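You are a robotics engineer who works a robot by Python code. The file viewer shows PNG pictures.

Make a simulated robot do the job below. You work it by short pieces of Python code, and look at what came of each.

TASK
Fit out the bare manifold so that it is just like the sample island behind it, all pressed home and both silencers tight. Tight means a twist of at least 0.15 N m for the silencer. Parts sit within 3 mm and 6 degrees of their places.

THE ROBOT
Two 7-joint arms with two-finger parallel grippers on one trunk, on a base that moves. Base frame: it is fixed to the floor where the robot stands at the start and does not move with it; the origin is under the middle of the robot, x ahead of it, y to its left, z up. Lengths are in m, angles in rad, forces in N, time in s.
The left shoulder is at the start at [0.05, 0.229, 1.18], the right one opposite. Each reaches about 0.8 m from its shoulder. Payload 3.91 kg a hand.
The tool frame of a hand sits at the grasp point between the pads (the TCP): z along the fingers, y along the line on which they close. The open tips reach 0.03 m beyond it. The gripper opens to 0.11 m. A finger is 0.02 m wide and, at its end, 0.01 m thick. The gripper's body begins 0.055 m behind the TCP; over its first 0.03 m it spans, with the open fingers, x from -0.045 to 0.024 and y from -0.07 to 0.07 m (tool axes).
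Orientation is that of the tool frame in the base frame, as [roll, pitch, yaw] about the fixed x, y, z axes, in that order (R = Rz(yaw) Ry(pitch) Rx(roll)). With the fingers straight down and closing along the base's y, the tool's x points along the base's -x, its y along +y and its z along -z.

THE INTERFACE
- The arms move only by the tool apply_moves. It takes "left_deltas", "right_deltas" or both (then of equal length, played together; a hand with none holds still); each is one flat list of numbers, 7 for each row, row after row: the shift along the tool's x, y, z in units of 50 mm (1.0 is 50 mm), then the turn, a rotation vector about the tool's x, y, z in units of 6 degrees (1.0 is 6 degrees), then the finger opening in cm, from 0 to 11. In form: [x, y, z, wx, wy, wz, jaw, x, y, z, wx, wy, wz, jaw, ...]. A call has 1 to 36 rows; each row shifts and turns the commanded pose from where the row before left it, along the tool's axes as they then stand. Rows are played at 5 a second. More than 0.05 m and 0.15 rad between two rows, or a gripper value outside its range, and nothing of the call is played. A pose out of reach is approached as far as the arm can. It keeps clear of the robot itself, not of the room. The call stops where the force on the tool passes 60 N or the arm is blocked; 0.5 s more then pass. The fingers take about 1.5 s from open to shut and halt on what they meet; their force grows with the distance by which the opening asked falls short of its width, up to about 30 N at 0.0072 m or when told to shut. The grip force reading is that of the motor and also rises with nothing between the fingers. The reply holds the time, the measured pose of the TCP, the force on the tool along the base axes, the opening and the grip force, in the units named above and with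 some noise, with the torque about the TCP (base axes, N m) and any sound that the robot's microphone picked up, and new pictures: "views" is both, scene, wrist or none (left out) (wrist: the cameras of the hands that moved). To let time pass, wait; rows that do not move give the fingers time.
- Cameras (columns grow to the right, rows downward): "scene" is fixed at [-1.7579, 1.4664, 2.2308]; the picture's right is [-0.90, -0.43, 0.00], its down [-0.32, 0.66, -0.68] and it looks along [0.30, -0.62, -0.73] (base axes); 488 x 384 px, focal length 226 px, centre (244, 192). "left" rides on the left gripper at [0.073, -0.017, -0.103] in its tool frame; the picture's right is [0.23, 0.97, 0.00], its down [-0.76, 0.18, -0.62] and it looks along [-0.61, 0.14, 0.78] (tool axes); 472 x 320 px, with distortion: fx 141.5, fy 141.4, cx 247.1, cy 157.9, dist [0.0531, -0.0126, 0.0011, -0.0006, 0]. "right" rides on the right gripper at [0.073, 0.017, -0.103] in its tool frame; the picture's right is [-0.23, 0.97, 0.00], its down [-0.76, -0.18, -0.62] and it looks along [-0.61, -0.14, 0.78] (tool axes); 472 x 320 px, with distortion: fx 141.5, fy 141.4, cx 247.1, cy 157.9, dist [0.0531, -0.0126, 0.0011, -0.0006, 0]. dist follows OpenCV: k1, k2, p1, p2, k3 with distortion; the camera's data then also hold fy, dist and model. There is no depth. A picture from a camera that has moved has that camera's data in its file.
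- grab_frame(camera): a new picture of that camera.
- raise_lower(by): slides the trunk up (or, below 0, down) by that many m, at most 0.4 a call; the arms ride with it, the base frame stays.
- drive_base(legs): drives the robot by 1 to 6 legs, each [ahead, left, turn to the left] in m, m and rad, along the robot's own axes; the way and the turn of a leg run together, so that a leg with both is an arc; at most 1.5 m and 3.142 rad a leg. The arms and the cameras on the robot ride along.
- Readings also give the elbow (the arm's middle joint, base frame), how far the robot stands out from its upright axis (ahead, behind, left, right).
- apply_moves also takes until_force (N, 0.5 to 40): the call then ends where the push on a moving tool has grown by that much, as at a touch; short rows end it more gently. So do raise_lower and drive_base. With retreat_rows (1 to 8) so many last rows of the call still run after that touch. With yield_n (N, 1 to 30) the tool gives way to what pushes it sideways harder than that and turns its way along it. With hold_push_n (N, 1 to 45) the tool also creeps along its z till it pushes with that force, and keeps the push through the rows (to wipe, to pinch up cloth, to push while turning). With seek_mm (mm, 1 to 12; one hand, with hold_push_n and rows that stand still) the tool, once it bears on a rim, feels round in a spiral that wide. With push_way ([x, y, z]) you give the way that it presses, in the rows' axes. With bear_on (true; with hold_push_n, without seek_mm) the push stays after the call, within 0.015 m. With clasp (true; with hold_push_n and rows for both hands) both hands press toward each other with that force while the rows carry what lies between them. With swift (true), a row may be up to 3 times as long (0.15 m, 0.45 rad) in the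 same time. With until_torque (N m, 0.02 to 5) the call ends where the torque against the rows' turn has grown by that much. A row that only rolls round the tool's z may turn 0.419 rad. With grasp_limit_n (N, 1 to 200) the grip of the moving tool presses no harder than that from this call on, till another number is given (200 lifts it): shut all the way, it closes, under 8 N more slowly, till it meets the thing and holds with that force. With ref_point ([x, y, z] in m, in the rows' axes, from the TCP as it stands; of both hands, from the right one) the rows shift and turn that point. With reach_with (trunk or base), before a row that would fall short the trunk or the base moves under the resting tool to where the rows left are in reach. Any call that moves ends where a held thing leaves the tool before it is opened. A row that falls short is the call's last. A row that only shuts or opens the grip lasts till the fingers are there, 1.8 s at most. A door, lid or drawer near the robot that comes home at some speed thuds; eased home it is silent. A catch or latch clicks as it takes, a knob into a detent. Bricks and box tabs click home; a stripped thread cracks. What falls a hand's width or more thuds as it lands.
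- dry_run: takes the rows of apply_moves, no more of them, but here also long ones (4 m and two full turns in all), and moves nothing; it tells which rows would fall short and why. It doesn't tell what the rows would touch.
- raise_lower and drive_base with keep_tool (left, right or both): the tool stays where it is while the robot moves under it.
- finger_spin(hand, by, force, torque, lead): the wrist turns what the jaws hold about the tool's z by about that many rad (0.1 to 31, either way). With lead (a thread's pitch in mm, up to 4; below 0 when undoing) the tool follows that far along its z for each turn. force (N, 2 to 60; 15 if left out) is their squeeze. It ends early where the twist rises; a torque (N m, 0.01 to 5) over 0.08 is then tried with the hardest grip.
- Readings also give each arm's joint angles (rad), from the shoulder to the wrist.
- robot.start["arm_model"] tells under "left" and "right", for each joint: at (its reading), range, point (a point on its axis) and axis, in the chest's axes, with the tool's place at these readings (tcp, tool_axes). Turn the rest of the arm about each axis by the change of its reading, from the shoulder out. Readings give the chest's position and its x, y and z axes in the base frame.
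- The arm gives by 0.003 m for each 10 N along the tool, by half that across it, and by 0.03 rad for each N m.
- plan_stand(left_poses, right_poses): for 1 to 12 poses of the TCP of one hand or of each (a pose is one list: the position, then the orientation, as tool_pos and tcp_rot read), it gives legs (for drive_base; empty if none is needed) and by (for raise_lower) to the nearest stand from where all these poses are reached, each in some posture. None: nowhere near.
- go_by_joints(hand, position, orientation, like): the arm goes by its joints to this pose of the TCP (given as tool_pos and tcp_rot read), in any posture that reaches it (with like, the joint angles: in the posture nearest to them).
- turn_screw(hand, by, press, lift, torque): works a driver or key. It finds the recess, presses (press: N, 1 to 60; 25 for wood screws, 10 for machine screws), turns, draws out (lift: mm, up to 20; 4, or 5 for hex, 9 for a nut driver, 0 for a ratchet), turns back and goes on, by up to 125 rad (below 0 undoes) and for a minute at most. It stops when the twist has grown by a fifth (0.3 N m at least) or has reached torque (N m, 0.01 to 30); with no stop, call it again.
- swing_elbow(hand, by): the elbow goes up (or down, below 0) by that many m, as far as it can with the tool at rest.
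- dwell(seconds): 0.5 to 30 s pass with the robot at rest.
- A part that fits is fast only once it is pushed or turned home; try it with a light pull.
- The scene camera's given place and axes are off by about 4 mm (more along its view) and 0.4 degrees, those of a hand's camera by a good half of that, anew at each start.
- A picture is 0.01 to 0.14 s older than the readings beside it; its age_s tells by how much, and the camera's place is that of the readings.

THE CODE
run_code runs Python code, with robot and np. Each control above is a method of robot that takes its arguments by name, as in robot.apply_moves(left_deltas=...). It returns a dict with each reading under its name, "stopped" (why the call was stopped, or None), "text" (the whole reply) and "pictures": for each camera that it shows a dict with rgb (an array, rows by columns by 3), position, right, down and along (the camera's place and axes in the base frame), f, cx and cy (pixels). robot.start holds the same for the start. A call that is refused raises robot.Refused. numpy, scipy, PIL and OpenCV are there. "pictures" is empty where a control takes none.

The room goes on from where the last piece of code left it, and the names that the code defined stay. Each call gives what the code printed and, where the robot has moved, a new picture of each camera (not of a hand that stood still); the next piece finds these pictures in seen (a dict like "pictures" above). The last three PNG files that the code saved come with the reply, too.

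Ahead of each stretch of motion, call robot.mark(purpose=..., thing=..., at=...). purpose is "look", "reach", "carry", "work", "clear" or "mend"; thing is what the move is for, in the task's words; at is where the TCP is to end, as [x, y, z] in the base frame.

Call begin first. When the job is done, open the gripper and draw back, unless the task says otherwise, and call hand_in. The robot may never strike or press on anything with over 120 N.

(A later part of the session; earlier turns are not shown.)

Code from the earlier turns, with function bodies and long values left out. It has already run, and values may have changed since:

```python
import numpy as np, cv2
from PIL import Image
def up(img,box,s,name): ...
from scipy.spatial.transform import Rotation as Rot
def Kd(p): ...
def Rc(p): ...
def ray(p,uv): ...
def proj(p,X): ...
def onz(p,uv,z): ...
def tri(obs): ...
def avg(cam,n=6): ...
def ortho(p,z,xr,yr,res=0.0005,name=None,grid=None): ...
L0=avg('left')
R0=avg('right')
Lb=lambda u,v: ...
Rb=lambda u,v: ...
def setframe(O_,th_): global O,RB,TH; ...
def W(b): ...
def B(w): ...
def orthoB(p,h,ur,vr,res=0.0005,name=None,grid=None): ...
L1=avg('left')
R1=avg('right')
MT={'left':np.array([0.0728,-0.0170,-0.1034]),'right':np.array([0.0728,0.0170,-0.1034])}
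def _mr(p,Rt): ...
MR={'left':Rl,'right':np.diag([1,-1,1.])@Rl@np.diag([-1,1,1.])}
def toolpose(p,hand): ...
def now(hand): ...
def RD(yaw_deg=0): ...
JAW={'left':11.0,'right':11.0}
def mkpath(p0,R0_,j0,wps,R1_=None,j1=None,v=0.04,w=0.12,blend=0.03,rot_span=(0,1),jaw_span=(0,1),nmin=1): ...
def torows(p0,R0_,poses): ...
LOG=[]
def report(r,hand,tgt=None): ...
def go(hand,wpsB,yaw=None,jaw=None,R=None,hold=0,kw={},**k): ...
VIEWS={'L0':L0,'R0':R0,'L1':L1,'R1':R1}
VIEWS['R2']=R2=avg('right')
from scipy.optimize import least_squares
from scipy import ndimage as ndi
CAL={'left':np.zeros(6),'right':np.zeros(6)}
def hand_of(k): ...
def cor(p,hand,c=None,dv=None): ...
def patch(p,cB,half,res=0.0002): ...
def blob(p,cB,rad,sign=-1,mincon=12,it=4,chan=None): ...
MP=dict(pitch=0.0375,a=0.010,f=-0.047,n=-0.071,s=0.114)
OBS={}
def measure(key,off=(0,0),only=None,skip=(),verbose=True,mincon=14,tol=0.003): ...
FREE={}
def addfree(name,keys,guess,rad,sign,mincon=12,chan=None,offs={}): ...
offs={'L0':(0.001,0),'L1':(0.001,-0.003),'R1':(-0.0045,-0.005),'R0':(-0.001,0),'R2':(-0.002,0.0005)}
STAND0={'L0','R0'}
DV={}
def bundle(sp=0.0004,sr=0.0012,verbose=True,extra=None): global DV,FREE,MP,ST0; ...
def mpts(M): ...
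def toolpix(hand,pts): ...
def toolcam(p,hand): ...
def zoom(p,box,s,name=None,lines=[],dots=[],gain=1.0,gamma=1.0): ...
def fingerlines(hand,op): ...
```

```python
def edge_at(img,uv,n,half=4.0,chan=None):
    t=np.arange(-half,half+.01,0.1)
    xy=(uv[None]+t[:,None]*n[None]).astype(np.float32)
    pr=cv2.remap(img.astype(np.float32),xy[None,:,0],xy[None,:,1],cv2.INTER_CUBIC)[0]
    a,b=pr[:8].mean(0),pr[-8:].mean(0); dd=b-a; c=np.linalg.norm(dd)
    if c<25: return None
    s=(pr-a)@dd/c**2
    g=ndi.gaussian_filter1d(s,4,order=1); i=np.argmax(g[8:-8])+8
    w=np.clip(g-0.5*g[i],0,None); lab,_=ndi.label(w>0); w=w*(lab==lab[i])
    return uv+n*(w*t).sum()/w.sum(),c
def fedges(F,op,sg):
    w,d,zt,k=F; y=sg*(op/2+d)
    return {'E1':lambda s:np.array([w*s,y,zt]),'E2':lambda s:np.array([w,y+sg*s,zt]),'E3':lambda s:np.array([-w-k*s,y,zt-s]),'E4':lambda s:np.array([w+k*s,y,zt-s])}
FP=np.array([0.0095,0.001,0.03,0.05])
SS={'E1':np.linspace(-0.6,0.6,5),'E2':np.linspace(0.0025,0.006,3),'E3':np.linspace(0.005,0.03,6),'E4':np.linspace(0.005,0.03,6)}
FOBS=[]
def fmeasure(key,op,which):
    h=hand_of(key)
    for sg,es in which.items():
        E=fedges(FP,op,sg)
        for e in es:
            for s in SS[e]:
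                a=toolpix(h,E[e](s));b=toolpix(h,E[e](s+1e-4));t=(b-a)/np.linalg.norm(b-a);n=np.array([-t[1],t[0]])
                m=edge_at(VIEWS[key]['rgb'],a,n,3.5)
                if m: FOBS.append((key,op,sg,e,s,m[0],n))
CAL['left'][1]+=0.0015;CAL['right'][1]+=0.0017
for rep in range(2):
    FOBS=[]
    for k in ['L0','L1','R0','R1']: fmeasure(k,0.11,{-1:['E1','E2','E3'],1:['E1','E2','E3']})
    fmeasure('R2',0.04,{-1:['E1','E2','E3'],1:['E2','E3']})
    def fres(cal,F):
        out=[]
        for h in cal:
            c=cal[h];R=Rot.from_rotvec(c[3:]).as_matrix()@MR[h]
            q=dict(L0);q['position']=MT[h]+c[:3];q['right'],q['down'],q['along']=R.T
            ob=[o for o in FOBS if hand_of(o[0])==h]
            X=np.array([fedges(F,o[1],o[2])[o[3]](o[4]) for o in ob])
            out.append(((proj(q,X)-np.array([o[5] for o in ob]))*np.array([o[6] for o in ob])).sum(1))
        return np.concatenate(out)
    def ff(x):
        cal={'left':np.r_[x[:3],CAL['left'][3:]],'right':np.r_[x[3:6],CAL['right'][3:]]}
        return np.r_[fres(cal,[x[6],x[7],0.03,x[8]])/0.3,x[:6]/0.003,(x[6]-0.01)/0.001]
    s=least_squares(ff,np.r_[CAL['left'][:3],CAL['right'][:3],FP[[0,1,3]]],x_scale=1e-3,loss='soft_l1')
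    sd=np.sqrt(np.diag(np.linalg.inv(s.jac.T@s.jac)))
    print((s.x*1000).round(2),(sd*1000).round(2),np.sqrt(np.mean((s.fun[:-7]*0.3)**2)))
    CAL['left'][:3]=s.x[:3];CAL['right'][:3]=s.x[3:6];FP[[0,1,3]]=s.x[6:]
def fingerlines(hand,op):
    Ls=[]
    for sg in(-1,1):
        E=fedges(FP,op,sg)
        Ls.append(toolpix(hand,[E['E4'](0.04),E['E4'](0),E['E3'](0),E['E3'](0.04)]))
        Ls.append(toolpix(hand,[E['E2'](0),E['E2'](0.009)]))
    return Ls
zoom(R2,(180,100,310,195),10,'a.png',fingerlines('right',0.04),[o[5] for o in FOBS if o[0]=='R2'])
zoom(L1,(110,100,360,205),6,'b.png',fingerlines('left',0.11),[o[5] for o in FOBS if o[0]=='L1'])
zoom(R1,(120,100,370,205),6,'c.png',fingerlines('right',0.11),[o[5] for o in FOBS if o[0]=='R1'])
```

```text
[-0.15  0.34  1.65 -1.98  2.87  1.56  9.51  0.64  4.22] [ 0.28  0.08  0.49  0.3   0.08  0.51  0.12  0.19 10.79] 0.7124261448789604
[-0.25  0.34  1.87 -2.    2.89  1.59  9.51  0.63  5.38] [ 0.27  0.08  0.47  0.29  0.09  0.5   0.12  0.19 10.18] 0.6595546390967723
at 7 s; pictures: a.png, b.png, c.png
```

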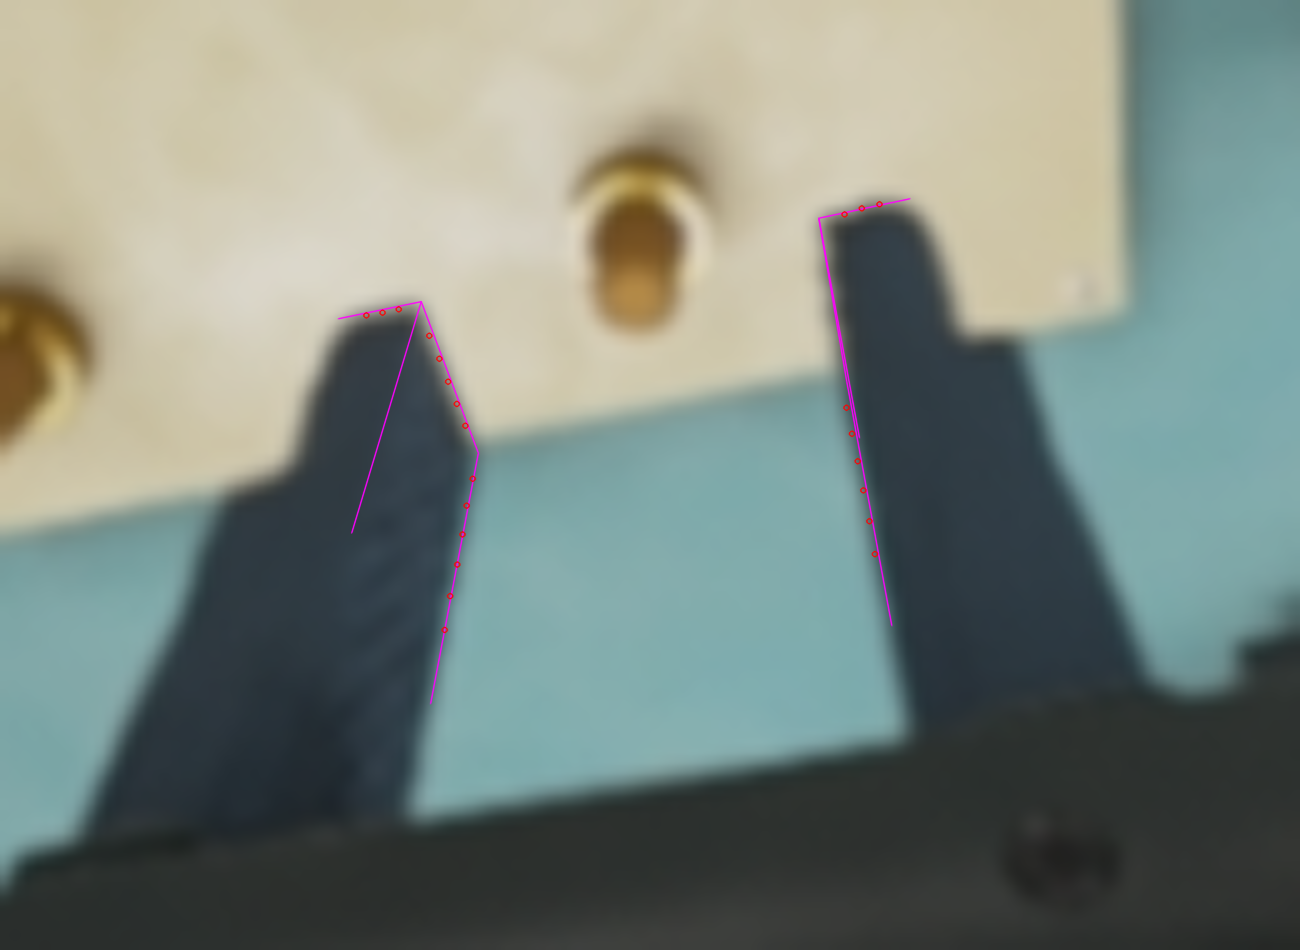

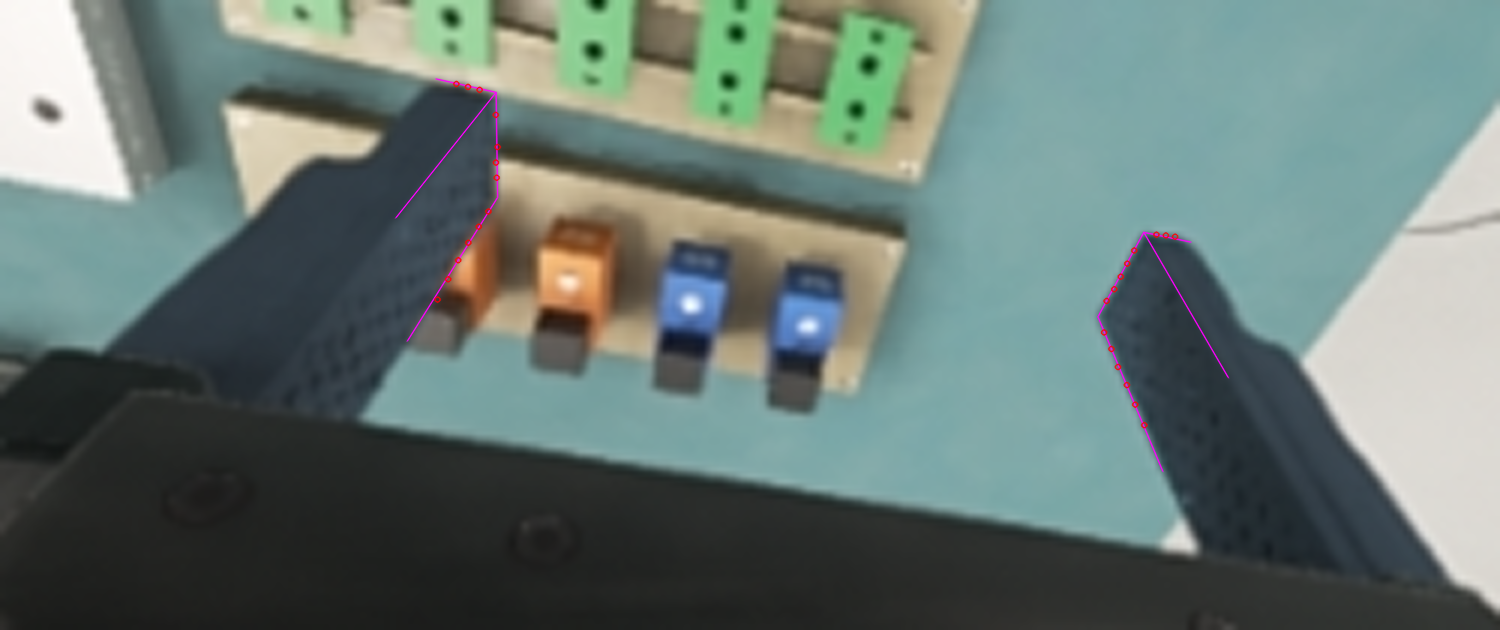

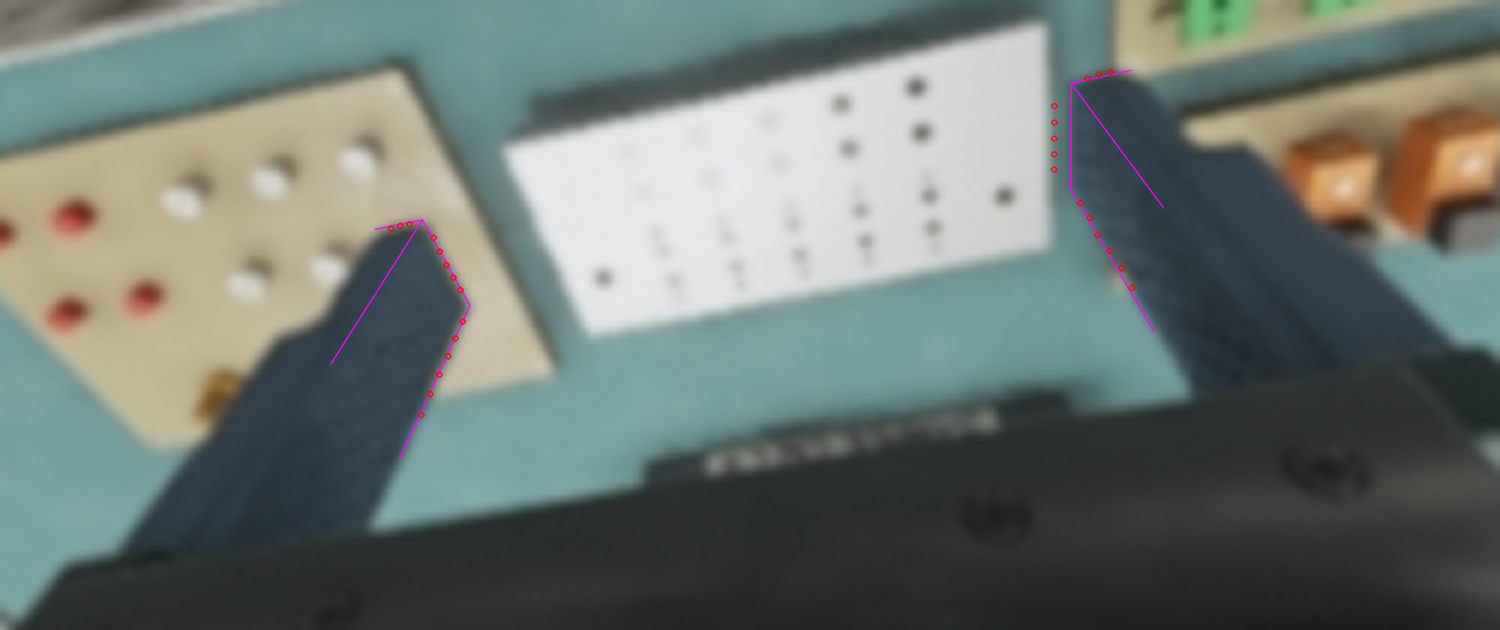

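```python
e=fres(CAL,FP); obs_sorted=[o for h in CAL for o in FOBS if hand_of(o[0])==h]
FOBS=[o for o,x in zip(obs_sorted,e) if abs(x)<0.8]; print(len(obs_sorted),len(FOBS))
del OBS['L0'][('w',1,1)],OBS['R1'][('w',1,1)]
EX=lambda cal,o,t,fp: fres(cal,FP)/0.4
det=bundle(extra=EX)
def C(k): return cor(VIEWS[k],hand_of(k),dv=DV.get(k))
for n,v in FREE.items():
    if n[0]=='w':print(n,(v*1000).round(1))
print([ (n,e.round(2)) for n,e in zip(*det['R2'])])
a=zoom(R2,(160,105,270,155),12);b=zoom(L0,(95,135,150,170),12);c=zoom(R0,(260,140,330,175),9)
Image.fromarray(a).save('a.png');Image.fromarray(b).save('b.png');Image.fromarray(c).save('c.png')
```

```text
134 127
left [-0.14  0.43  1.98  1.49 -0.22  0.77] +- [0.21 0.2  0.24 1.05 1.53 1.07]
right [-2.15  2.99  1.77 -0.64 -4.32 -2.92] +- [0.21 0.19 0.23 1.04 1.5  0.99]
O [0.45697 0.43989 0.88846] shift [ 0.83  1.65 -1.3 ] +- [0.46 0.33 0.49 1.05] 14.264 {'pitch': np.float64(37.0), 'a': np.float64(9.94), 'f': np.float64(-46.84), 'n': np.float64(-70.85), 's': np.float64(113.02), 'su': np.float64(-0.15)} st [-0.01 -0.52 -2.78]
L0 32 rms 0.056 [ 0.03  0.08 -0.11  0.45 -0.01  0.13]
L1 29 rms 0.046 [ 0.09  0.09  0.06 -0.59 -0.15 -0.18]
R1 28 rms 0.065 [ 0.33  0.24  0.6   1.27 -1.46  1.51]
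R0 22 rms 0.085 [-0.03 -0.08 -0.92 -1.13  0.41  0.1 ]
R2 12 rms 0.135 [-0.45 -0.35  0.18 -0.56  0.66  0.53]
('w', 0, 0) [ -41. -212.    0.]
('w', 0, 1) [-9.540e+01 -2.098e+02 -2.000e-01]
('w', 1, 0) [ -40.3 -259.5   -0.5]
('w', 1, 1) [ -92.6 -265.9   -7.7]
('w', 2, 0) [ -40.4 -309.7    0. ]
('w', 2, 1) [-9.510e+01 -3.096e+02  1.000e-01]
[(('a', -2), array([-0.08,  0.09])), (('b', -2), array([-0.1 ,  0.09])), (('f', -2), array([ 0.59, -0.12])), (('a', -1), array([-0.  ,  0.03])), (('b', -1), array([-0.04, -0.01])), (('f', -1), array([-0.12, -0.04])), (('a', 0), array([0.06, 0.01])), (('b', 0), array([-0.01, -0.02])), (('s', -1), array([ 0.07, -0.05])), (('w', 1, 0), array([-0.02, -0.02])), (('w', 2, 0), array([-0.03,  0.01])), (('w', 2, 1), array([-0.02,  0.07]))]
at 7 s; pictures: a.png, b.png, c.png
```

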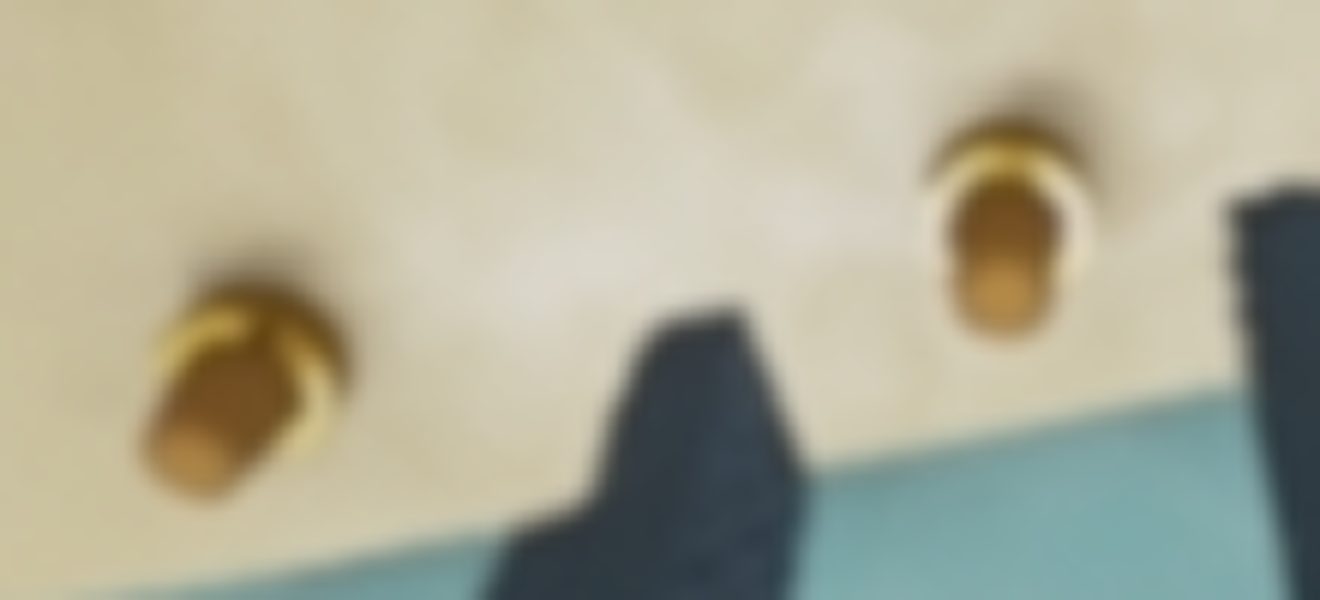

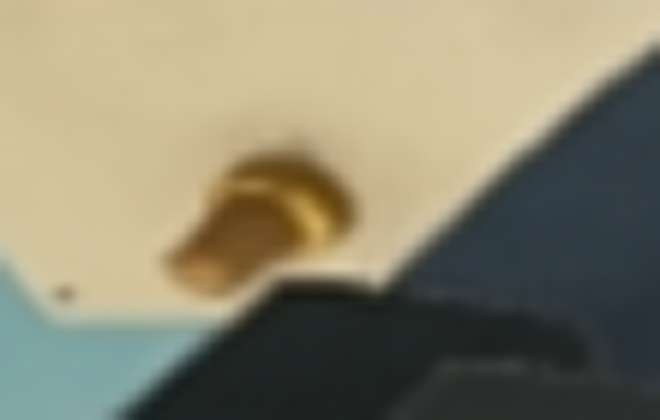

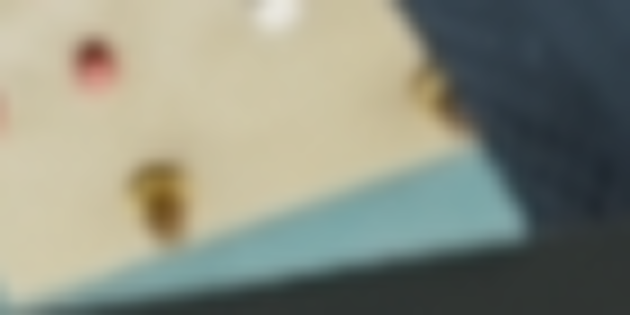

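```python
del OBS['R2'][('f',-2)]
def C(k):
    p=cor(VIEWS[k],hand_of(k),dv=DV.get(k))
    if k in STAND0:
        Rz=Rot.from_euler('z',-ST0[2]).as_matrix()
        p['position']=Rz@(p['position']-O-[ST0[0],ST0[1],0])+O
        for a in['right','down','along']: p[a]=Rz@p[a]
    return p
det=bundle(extra=EX,verbose=False)
Z=lambda box,s,u,v:np.array([box[0]+(u+.5)/s-.5,box[1]+(v+.5)/s-.5])
def triB(obs):
    X,e=tri([(C(k),uv) for k,uv in obs]); return (B(X)*1000).round(1),e
bR2=(160,105);bL0=(95,135);bR0=(260,140)
print('top',triB([('R2',Z(bR2,12,192,452)),('L0',Z(bL0,12,200,270)),('R0',Z(bR0,9,172,228))]))
print('collar',triB([('R2',Z(bR2,12,247,381)),('L0',Z(bL0,12,272,222))]))
print('tray corner',triB([('R2',Z((0,0),3,155,95)),('L0',Lb(76,116)),('R0',Rb(187,477))]))
print('tray screw',triB([('R2',Z((0,0),3,181,110)),('L0',Lb(90,127))]))
print('tray screw',triB([('R2',Z((0,0),3,467,464)),('L0',Z(bL0,12,64,293))]))
def circ(p,cB,r,n=40):
    t=np.linspace(0,2*np.pi,n); return proj(p,W(np.array(cB)+r*np.c_[np.cos(t),np.sin(t),0*t]))
for h in [0.02,-0.009]:
    print(h,[(B(onz(C('R2'),Z(bR2,12,*uv),O[2]+h))*1000).round(1) for uv in [(1003,292),(1007,222),(192,452),(247,381)]])
```

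```text
top (array([  32.8, -378.3,   15.1]), [array([ 0. , -0.3]), array([ 0.1, -0.1]), array([0. , 0.2])])
collar (array([  34.4, -378.8,   -6.3]), [array([0.3, 0.2]), array([-0.2, -0.1])])
tray corner (array([-129.3, -464.1,  -20. ]), [array([1.6, 0.4]), array([-1. , -0.4]), array([0. , 0.1])])
tray screw (array([-122.5, -455.9,  -16.6]), [array([0.7, 0.2]), array([-0.4, -0.1])])
tray screw (array([  71.1, -465.1,  -24.9]), [array([-0.2, -0.1]), array([0.2, 0.1])])
0.02 [array([  31.5, -258.9,   20. ]), array([  22., -256.,   20.]), array([  30.9, -375.1,   20. ]), array([  22.2, -362. ,   20. ])]
-0.009 [array([  45.7, -263. ,   -9. ]), array([  34.9, -259.7,   -9. ]), array([  45. , -395.7,   -9. ]), array([  35.1, -380.8,   -9. ])]
at 7 s; pictures: none, as the robot has not moved
```

```python
robot.mark(purpose='reach',thing='silencer',at=list(W([0.0335,-0.2595,0.015])))
r=go('right',[[0.0335,-0.2595,0.07],[0.0335,-0.2595,0.05]],yaw=0,jaw=3.6,v=0.03)
VIEWS['R3']=R3=avg('right')
p=C('R3')
zoom(R3,(180,80,320,185),10,'a.png',[circ(p,[0.0335,-0.2595,-0.007],0.011),circ(p,[0.0335,-0.2595,0.016],0.005)]+fingerlines('right',0.036))
```

```text
right t 8.3 stop: None B [  34.57 -259.93   49.78] rot [-0.04 -0.01 -0.19] read [  33.9 -260.4   50.2] F [ 0.6  0.3 -0.3] M [-0.01  0.   -0.02] open 0.0355 grip 0.1
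   err [ 1.07 -0.43 -0.22]
    ["right joints allow a turn about the tool's z of: [5.411, -0.524]"]
at 8 s; pictures: scene, right, a.png
```

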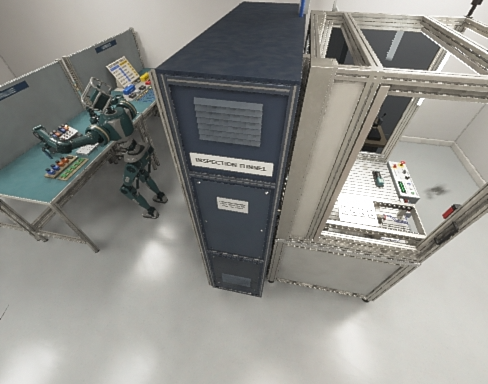

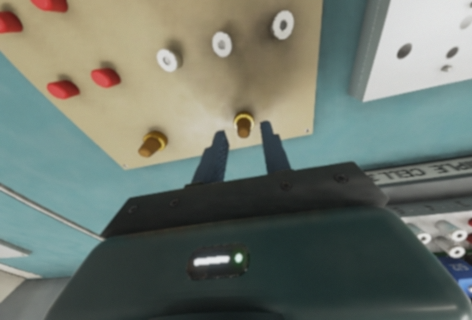

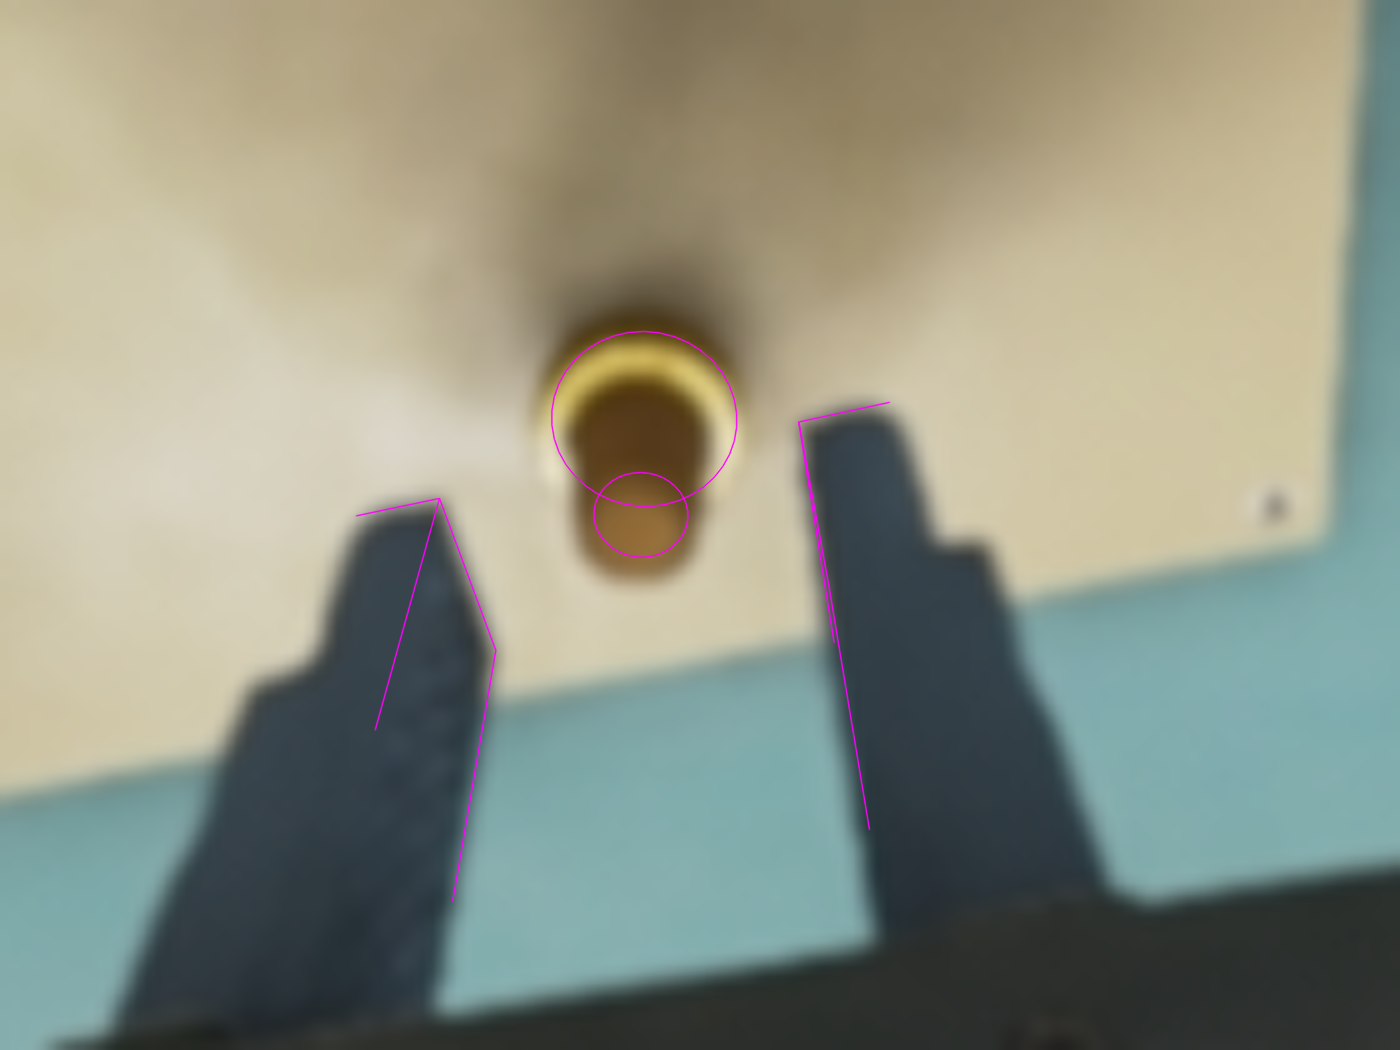

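```python
measure('R3',verbose=True)
for i in range(3): addfree(('w',i,0),['R3'],FREE[('w',i,0)],0.012,1,chan=[0,0,1])
det=bundle(extra=EX)
bR3=(180,80)
a=zoom(R3,(125,110,185,170),12);b=zoom(R3,(215,95,275,155),12)
Image.fromarray(np.hstack([a,b])).save('a.png')
print(FREE[('w',0,0)],FREE[('w',1,0)],FREE[('w',2,0)])
orthoB(C('R3'),-0.007,(-0.08,0.09),(-0.47,-0.16),0.0002,'b.png',0.01)
```

```text
R3 ('s', -1) [ 1.44 -1.96] 152 9.5
('w', 0, 0) R3 none
('w', 1, 0) R3 [ -38.7 -260.3   -0.7] 121 14.8
('w', 2, 0) R3 [-3.880e+01 -3.098e+02 -1.000e-01] 112 14.7
left [-0.11  0.32  2.07  0.96 -0.72  0.24] +- [0.21 0.2  0.24 1.04 1.52 1.04]
right [-2.01  2.9   1.82 -0.91 -5.32 -3.5 ] +- [0.2  0.19 0.22 1.04 1.43 0.93]
O [0.4577  0.43992 0.8878 ] shift [ 0.66 -0.21 -0.74] +- [0.38 0.29 0.43 1.  ] 14.259 {'pitch': np.float64(37.03), 'a': np.float64(9.96), 'f': np.float64(-46.96), 'n': np.float64(-70.98), 's': np.float64(113.21), 'su': np.float64(-0.11)} st [-0.28 -0.18 -2.23]
L0 32 rms 0.057 [ 0.04  0.17 -0.25  0.41  0.02  0.43]
L1 29 rms 0.044 [ 0.1   0.3   0.11 -0.46 -0.21 -0.27]
R1 28 rms 0.067 [ 0.43  0.08  0.45  1.21 -1.4   1.18]
R0 22 rms 0.084 [-0.03 -0.16 -1.06 -1.67  0.57 -0.22]
R2 11 rms 0.049 [ 0.12 -0.71 -0.13 -0.59 -0.13  0.2 ]
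R3 3 rms 0.053 [-0.91  0.17  0.65  0.33  0.58  1.18]
[-0.041 -0.212  0.   ] [-0.04032634 -0.25995224 -0.0005207 ] [-4.03699840e-02 -3.10026908e-01 -3.04719086e-05]
at 8 s; pictures: a.png, b.png
```

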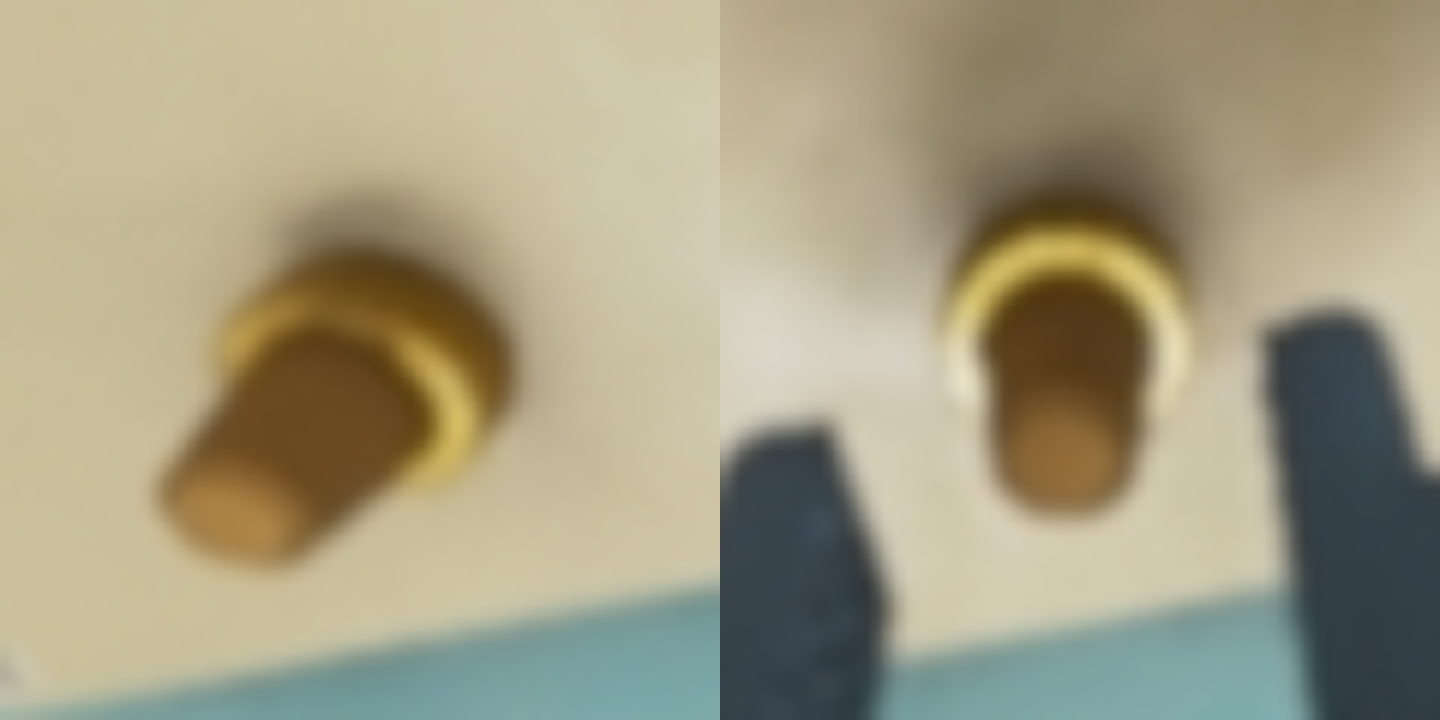

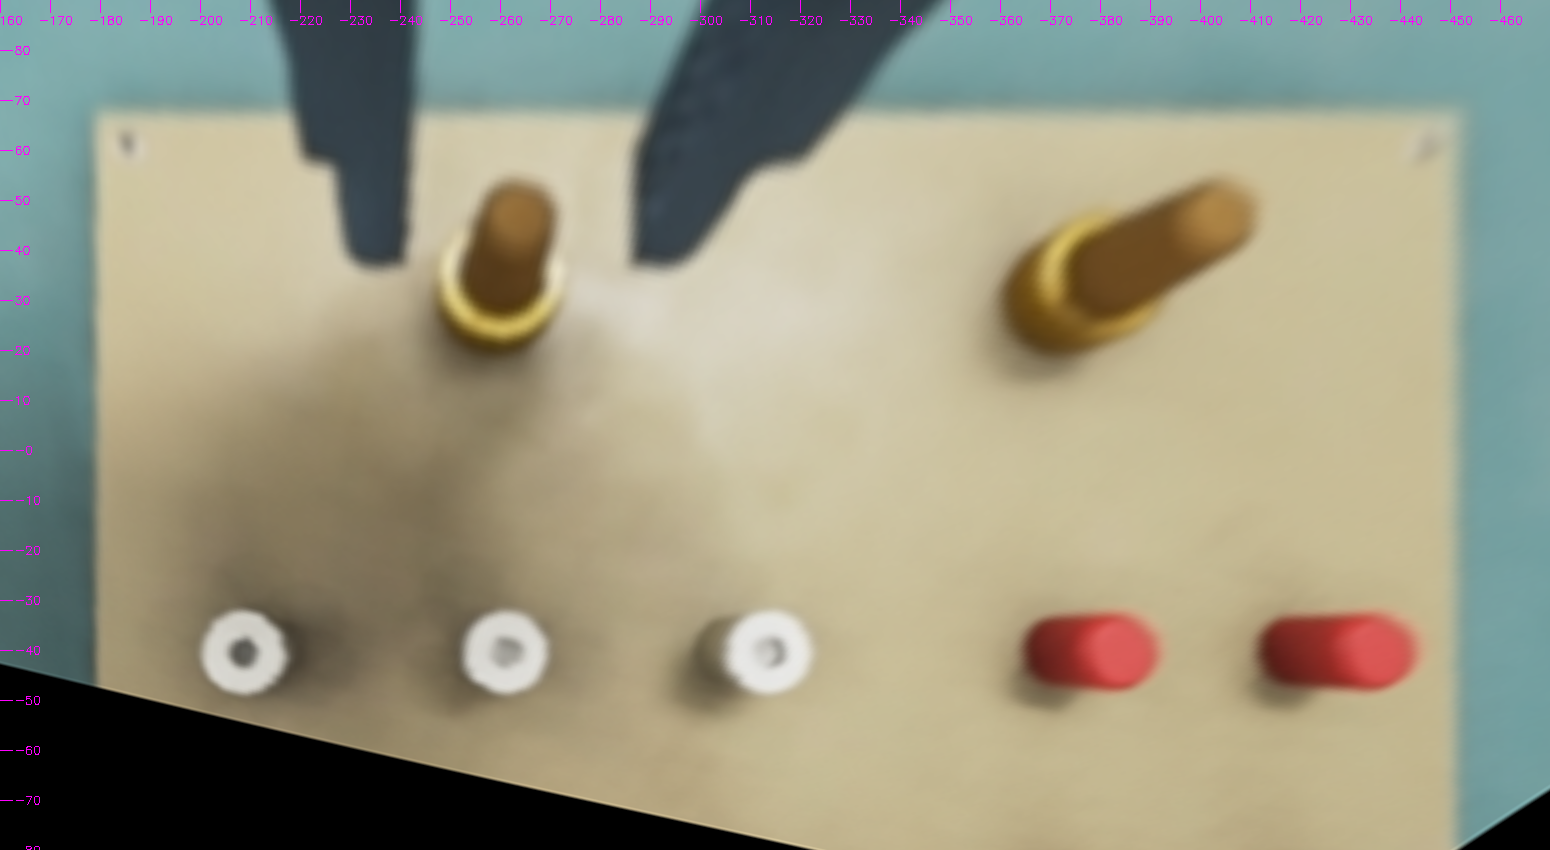

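```python
det=bundle(sp=0.0005,extra=EX,verbose=False)
def est(key):
    h=hand_of(key);t,Rt=toolpose(VIEWS[key],h);dv=DV.get(key,np.zeros(6))
    return t+dv[:3],Rot.from_rotvec(dv[3:]).as_matrix()@Rt
def show(p,R): return (B(p)*1000).round(2),Rot.from_matrix(RB.T@R@np.diag([-1.,1,-1])).as_euler('xyz',degrees=True).round(2)
POSE={}
def meas(r,hand):
    p,R=now(hand); R2_=Rot.from_euler('xyz',r[hand+'_tcp_rot']).as_matrix()
    return (p+np.array(r[hand+'_tool_pos']))/2,Rot.from_matrix([R,R2_]).mean().as_matrix()
def play(hand,poses,kw={},fuse=0.6):
    p0,R0_=POSE[hand]
    r=robot.apply_moves(**{hand+'_deltas':torows(p0,R0_,poses)},**kw)
    JAW[hand]=poses[-1][2]
    after(r,hand,poses[-1],fuse if not (r['stopped'] or 'hold_push_n' in kw or 'until_force' in kw) else 1.0)
    return r
def after(r,hand,tg=None,fuse=1.0):
    pm,Rm=meas(r,hand)
    if tg is not None and fuse<1:
        POSE[hand]=(tg[0]+fuse*(pm-tg[0]),Rot.from_matrix([tg[1],Rm]).mean([1-fuse,fuse]).as_matrix())
    else: POSE[hand]=(pm,Rm)
    print(hand,'t',r.get('clock'),'stop:',r['stopped'],'meas',*show(pm,Rm),'F',(np.array(r[hand+'_wrist_force'])@RB).round(1),'M',(np.array(r[hand+'_moment'])@RB).round(2),'open',r[hand+'_opening'],'grip',r[hand+'_finger_force'])
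    if tg is not None: print('   err',((B(pm)-B(tg[0]))*1000).round(2))
    extra=[l for l in r['text'].split('\n') if not l.startswith(('left_','right_','clock','trunk','robot x','stands','chest'))]
    if extra: print('   ',extra)
    LOG.append(r)
def seg(hand,wpsB,yaw=None,jaw=None,R=None,prev=None,**k):
    p0,R0_,j0=prev[-1] if prev else (*POSE[hand],JAW[hand])
    R1_=R if R is not None else (RD(yaw) if yaw is not None else R0_)
    return (list(prev) if prev else [])+mkpath(p0,R0_,j0,[W(x) for x in wpsB],R1_,jaw,**k)
def still(poses,n=1,jaw=None): return poses+[(poses[-1][0],poses[-1][1],poses[-1][2] if jaw is None else jaw)]*n
def go(hand,wpsB,yaw=None,jaw=None,R=None,hold=0,kw={},**k):
    return play(hand,still(seg(hand,wpsB,yaw,jaw,R,**k),hold),kw)
POSE['right']=est('R3');print(show(*POSE['right']))
p=C('R3')
b3=(215,95);c=B(onz(p,Z(b3,12,1067-720,337),O[2]-0.007));print('collar',c)
print('corner',triB([('R3',Z(bR3,10,1333,541)),('R2',Z((180,100),10,1131,314))]),triB([('R3',Z(bR3,10,1273,506)),('R2',Z((180,100),10,1086,292))]))
zoom(R3,(125,95,285,170),9,'a.png',[circ(p,[0.0343,v,h],rr) for v in(-0.260,-0.380) for h,rr in[(-0.007,0.012),(-0.017,0.012),(0.017,0.0065),(-0.007,0.008)]])
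```

```text
(array([  33.  , -259.34,   51.17]), array([-0.02,  0.01, -0.13]))
collar [ 0.03345679 -0.25988468 -0.007     ]
corner (array([  74.6, -174.5,  -16.8]), [array([-0. ,  0.1]), array([ 0., -0.])]) (array([  67.7, -182.4,  -16.7]), [array([-0.1,  0.3]), array([ 0. , -0.2])])
at 8 s; pictures: a.png
```

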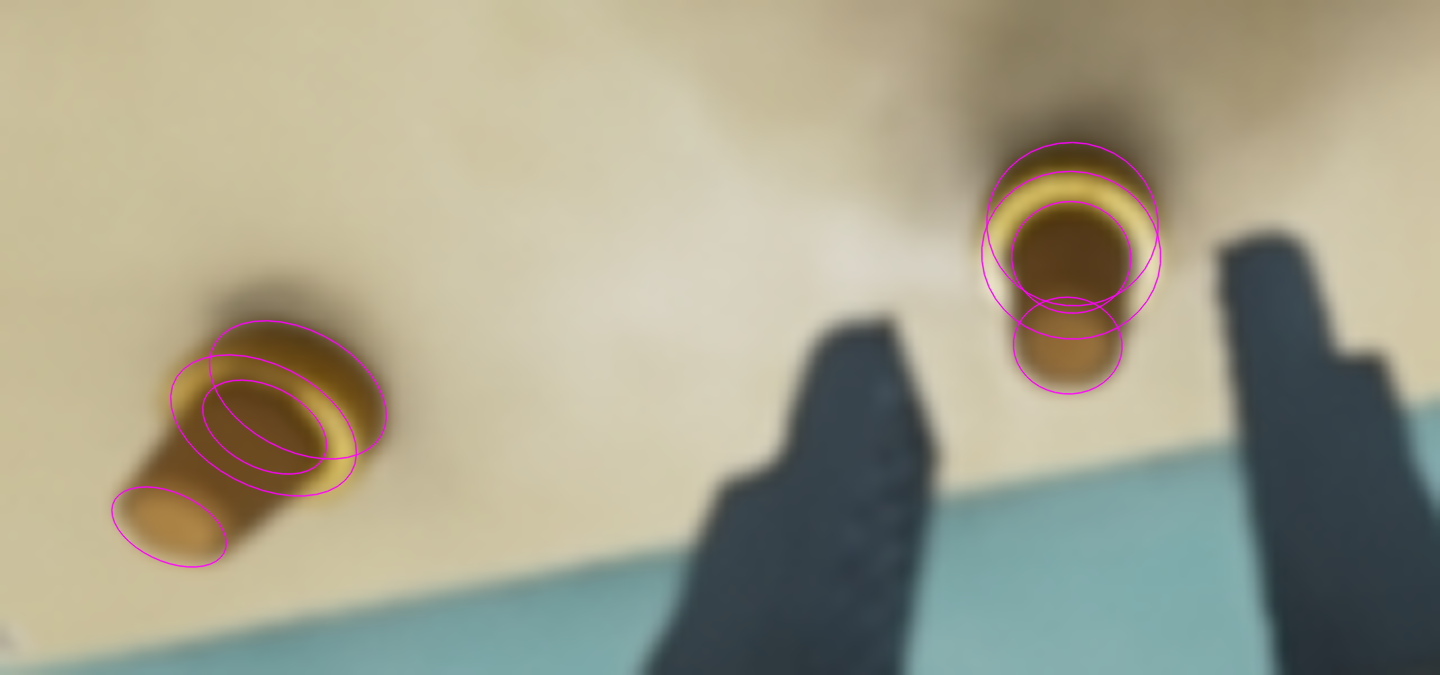

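```python
robot.mark(purpose='reach',thing='silencer',at=list(W([0.0343,-0.260,0.016])))
r=go('right',[[0.0343,-0.260,0.016]],yaw=0,jaw=3.2,v=0.018,hold=1)
VIEWS['R4']=R4=avg('right',4)
p=C('R4')
zoom(R4,(190,90,310,185),10,'a.png',[circ(p,[0.0343,v,h],rr) for v in(-0.260,) for h,rr in[(-0.007,0.012),(0.017,0.0065)]]+fingerlines('right',0.032))
q=toolcam(R4,'right')
def tcirc(q,c,r,n=40):
    t=np.linspace(0,2*np.pi,n); return proj(q,np.array(c)+r*np.c_[np.cos(t),np.sin(t),0*t])
zoom(R4,(190,90,310,185),10,'b.png',[tcirc(q,[0,0,0.023],0.012),tcirc(q,[0,0,-0.001],0.0065)])
```

```text
right t 9.6 stop: None meas [  36.84 -259.55   18.36] [-0.05 -0.06 -0.2 ] F [-0.7 -0.6 -0.6] M [-0.01 -0.01  0.01] open 0.0324 grip 0.0
   err [2.54 0.45 2.36]
    ["right joints allow a turn about the tool's z of: [5.411, -0.524]"]
at 10 s; pictures: scene, right, a.png, b.png
```

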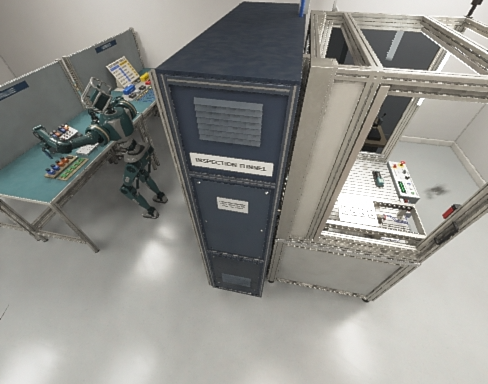

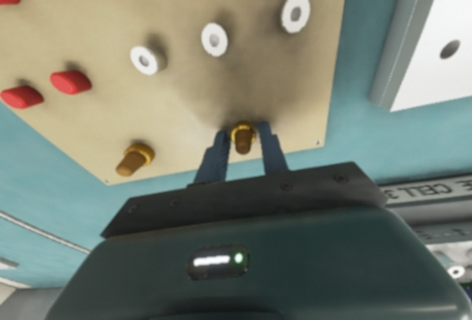

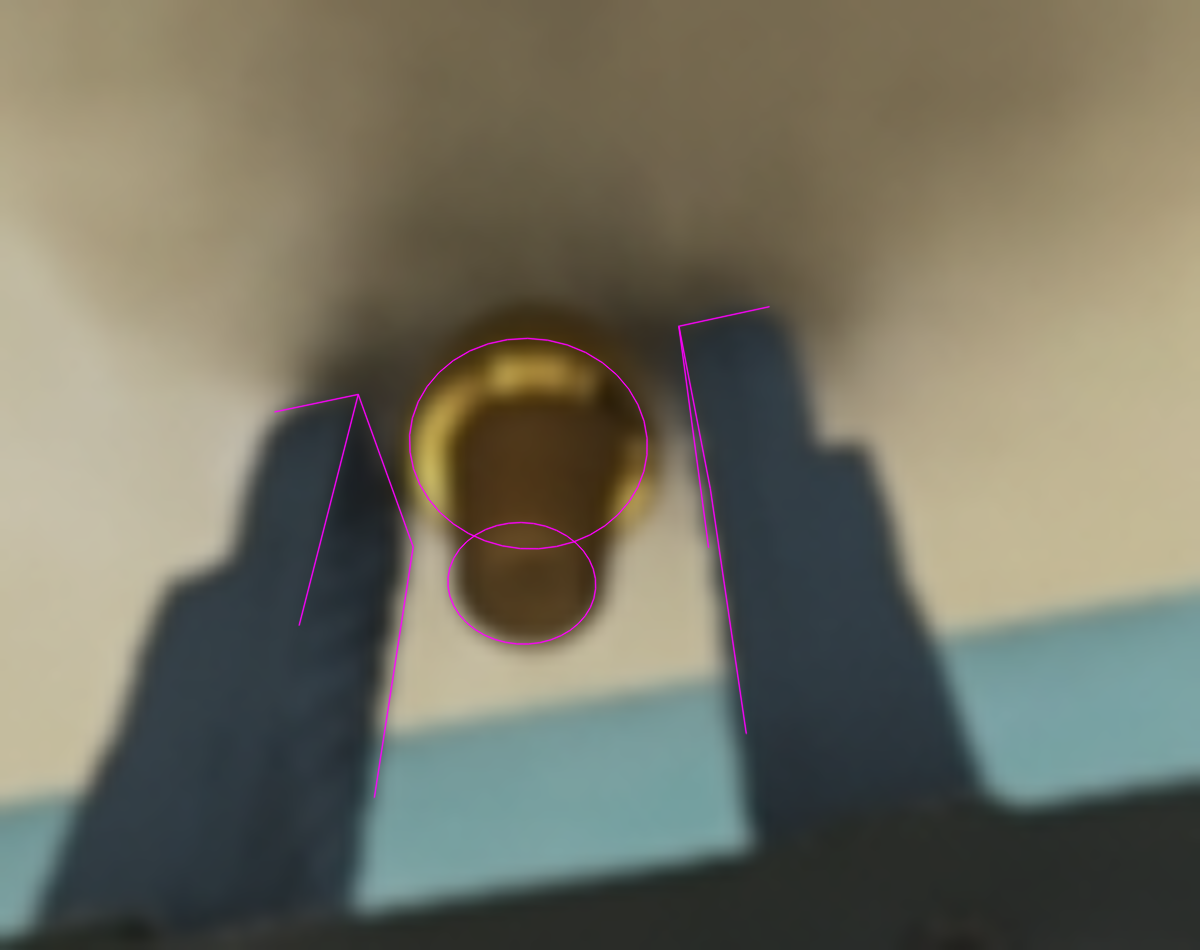

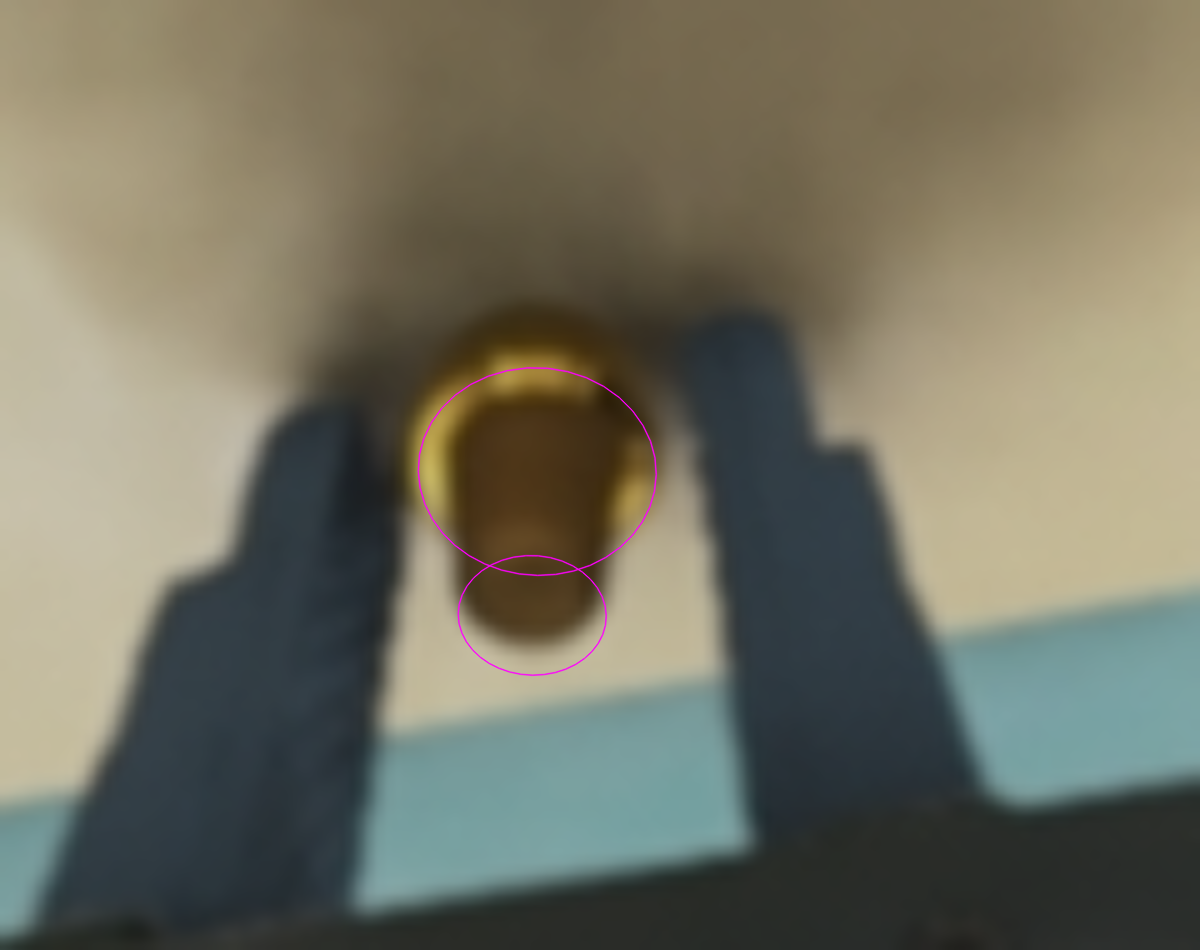

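```python
measure('R4',verbose=True,tol=0.004)
for i in range(1,3): addfree(('w',i,0),['R4'],FREE[('w',i,0)],0.012,1,chan=[0,0,1])
addfree(('t',0),['R3','R4'],[0.0677,-0.1824,-0.0167],0.004,-1,mincon=8)
det=bundle(sp=0.0005,extra=EX)
for k in ['R2','R3','R4']: print(k,show(*est(k)),show(*toolpose(VIEWS[k],'right')))
for r_ in LOG: print(B(r_['right_tool_pos'])*1000,r_['right_joint angles'],r_['chest position'])
p=C('R4')
zoom(R4,(100,90,310,195),7,'a.png',[circ(p,[0.0343,v,h],rr) for v in(-0.260,-0.38) for h,rr in[(-0.007,0.012),(0.017,0.0065)]])
```

```text
('w', 1, 0) R4 none
('w', 2, 0) R4 [ -39.3 -309.6    0. ] 110 14.6
('t', 0) R3 [  68.2 -182.7  -16.7] 44 3.3
('t', 0) R4 [  68.9 -181.9  -16.7] 51 3.4
left [-0.1   0.28  2.06  0.76 -0.76  0.15] +- [0.22 0.2  0.24 1.06 1.54 1.05]
right [-1.97  2.85  1.84 -1.16 -5.58 -3.65] +- [0.2  0.19 0.23 1.05 1.44 0.96]
O [0.45795 0.44005 0.88769] shift [ 0.31  0.07 -0.16] +- [0.37 0.31 0.46 1.03] 14.267 {'pitch': np.float64(37.04), 'a': np.float64(9.96), 'f': np.float64(-46.97), 'n': np.float64(-71.0), 's': np.float64(113.24), 'su': np.float64(-0.11)} st [-0.47 -0.16 -2.36]
L0 32 rms 0.057 [ 0.03  0.24 -0.3   0.49  0.03  0.39]
L1 29 rms 0.044 [ 0.19  0.49  0.17 -0.5  -0.25 -0.23]
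R1 28 rms 0.067 [ 0.63  0.12  0.5   1.09 -1.12  1.2 ]
R0 22 rms 0.08 [-0.03 -0.23 -1.5  -1.23  0.48 -0.23]
R2 11 rms 0.049 [ 0.36 -0.68 -0.22 -0.54 -0.22  0.12]
R3 4 rms 0.037 [-0.64  0.24  0.6   0.24  0.33  1.12]
R4 2 rms 0.024 [-0.61 -0.24  0.21 -0.1   0.15  0.14]
R2 (array([   1.26, -250.15,  122.92]), array([-0.01,  0.21,  0.08])) (array([   1.08, -249.4 ,  123.14]), array([0.02, 0.21, 0.07]))
R3 (array([  32.98, -259.41,   51.23]), array([-0.02,  0.01, -0.15])) (array([  33.54, -259.8 ,   50.63]), array([-0.04, -0.01, -0.21]))
R4 (array([  35.5 , -259.75,   18.24]), array([-0.07,  0.01, -0.19])) (array([  36.15, -259.67,   18.03]), array([-0.07, -0.  , -0.2 ]))
[   1.03892457 -250.53003583  123.80938107] [1.578, 0.908, -1.515, 1.782, -1.552, 1.632, -2.272] [0.0108, 0.3216, 1.1812]
[  32.91759024 -260.28711917   51.00938107] [1.471, 0.848, -1.592, 1.623, -1.642, 1.478, -2.365] [0.0113, 0.3217, 1.1806]
[  36.70394695 -259.59900373   19.00938107] [1.412, 0.831, -1.611, 1.587, -1.681, 1.415, -2.377] [0.0113, 0.3217, 1.1806]
at 10 s; pictures: a.png
```

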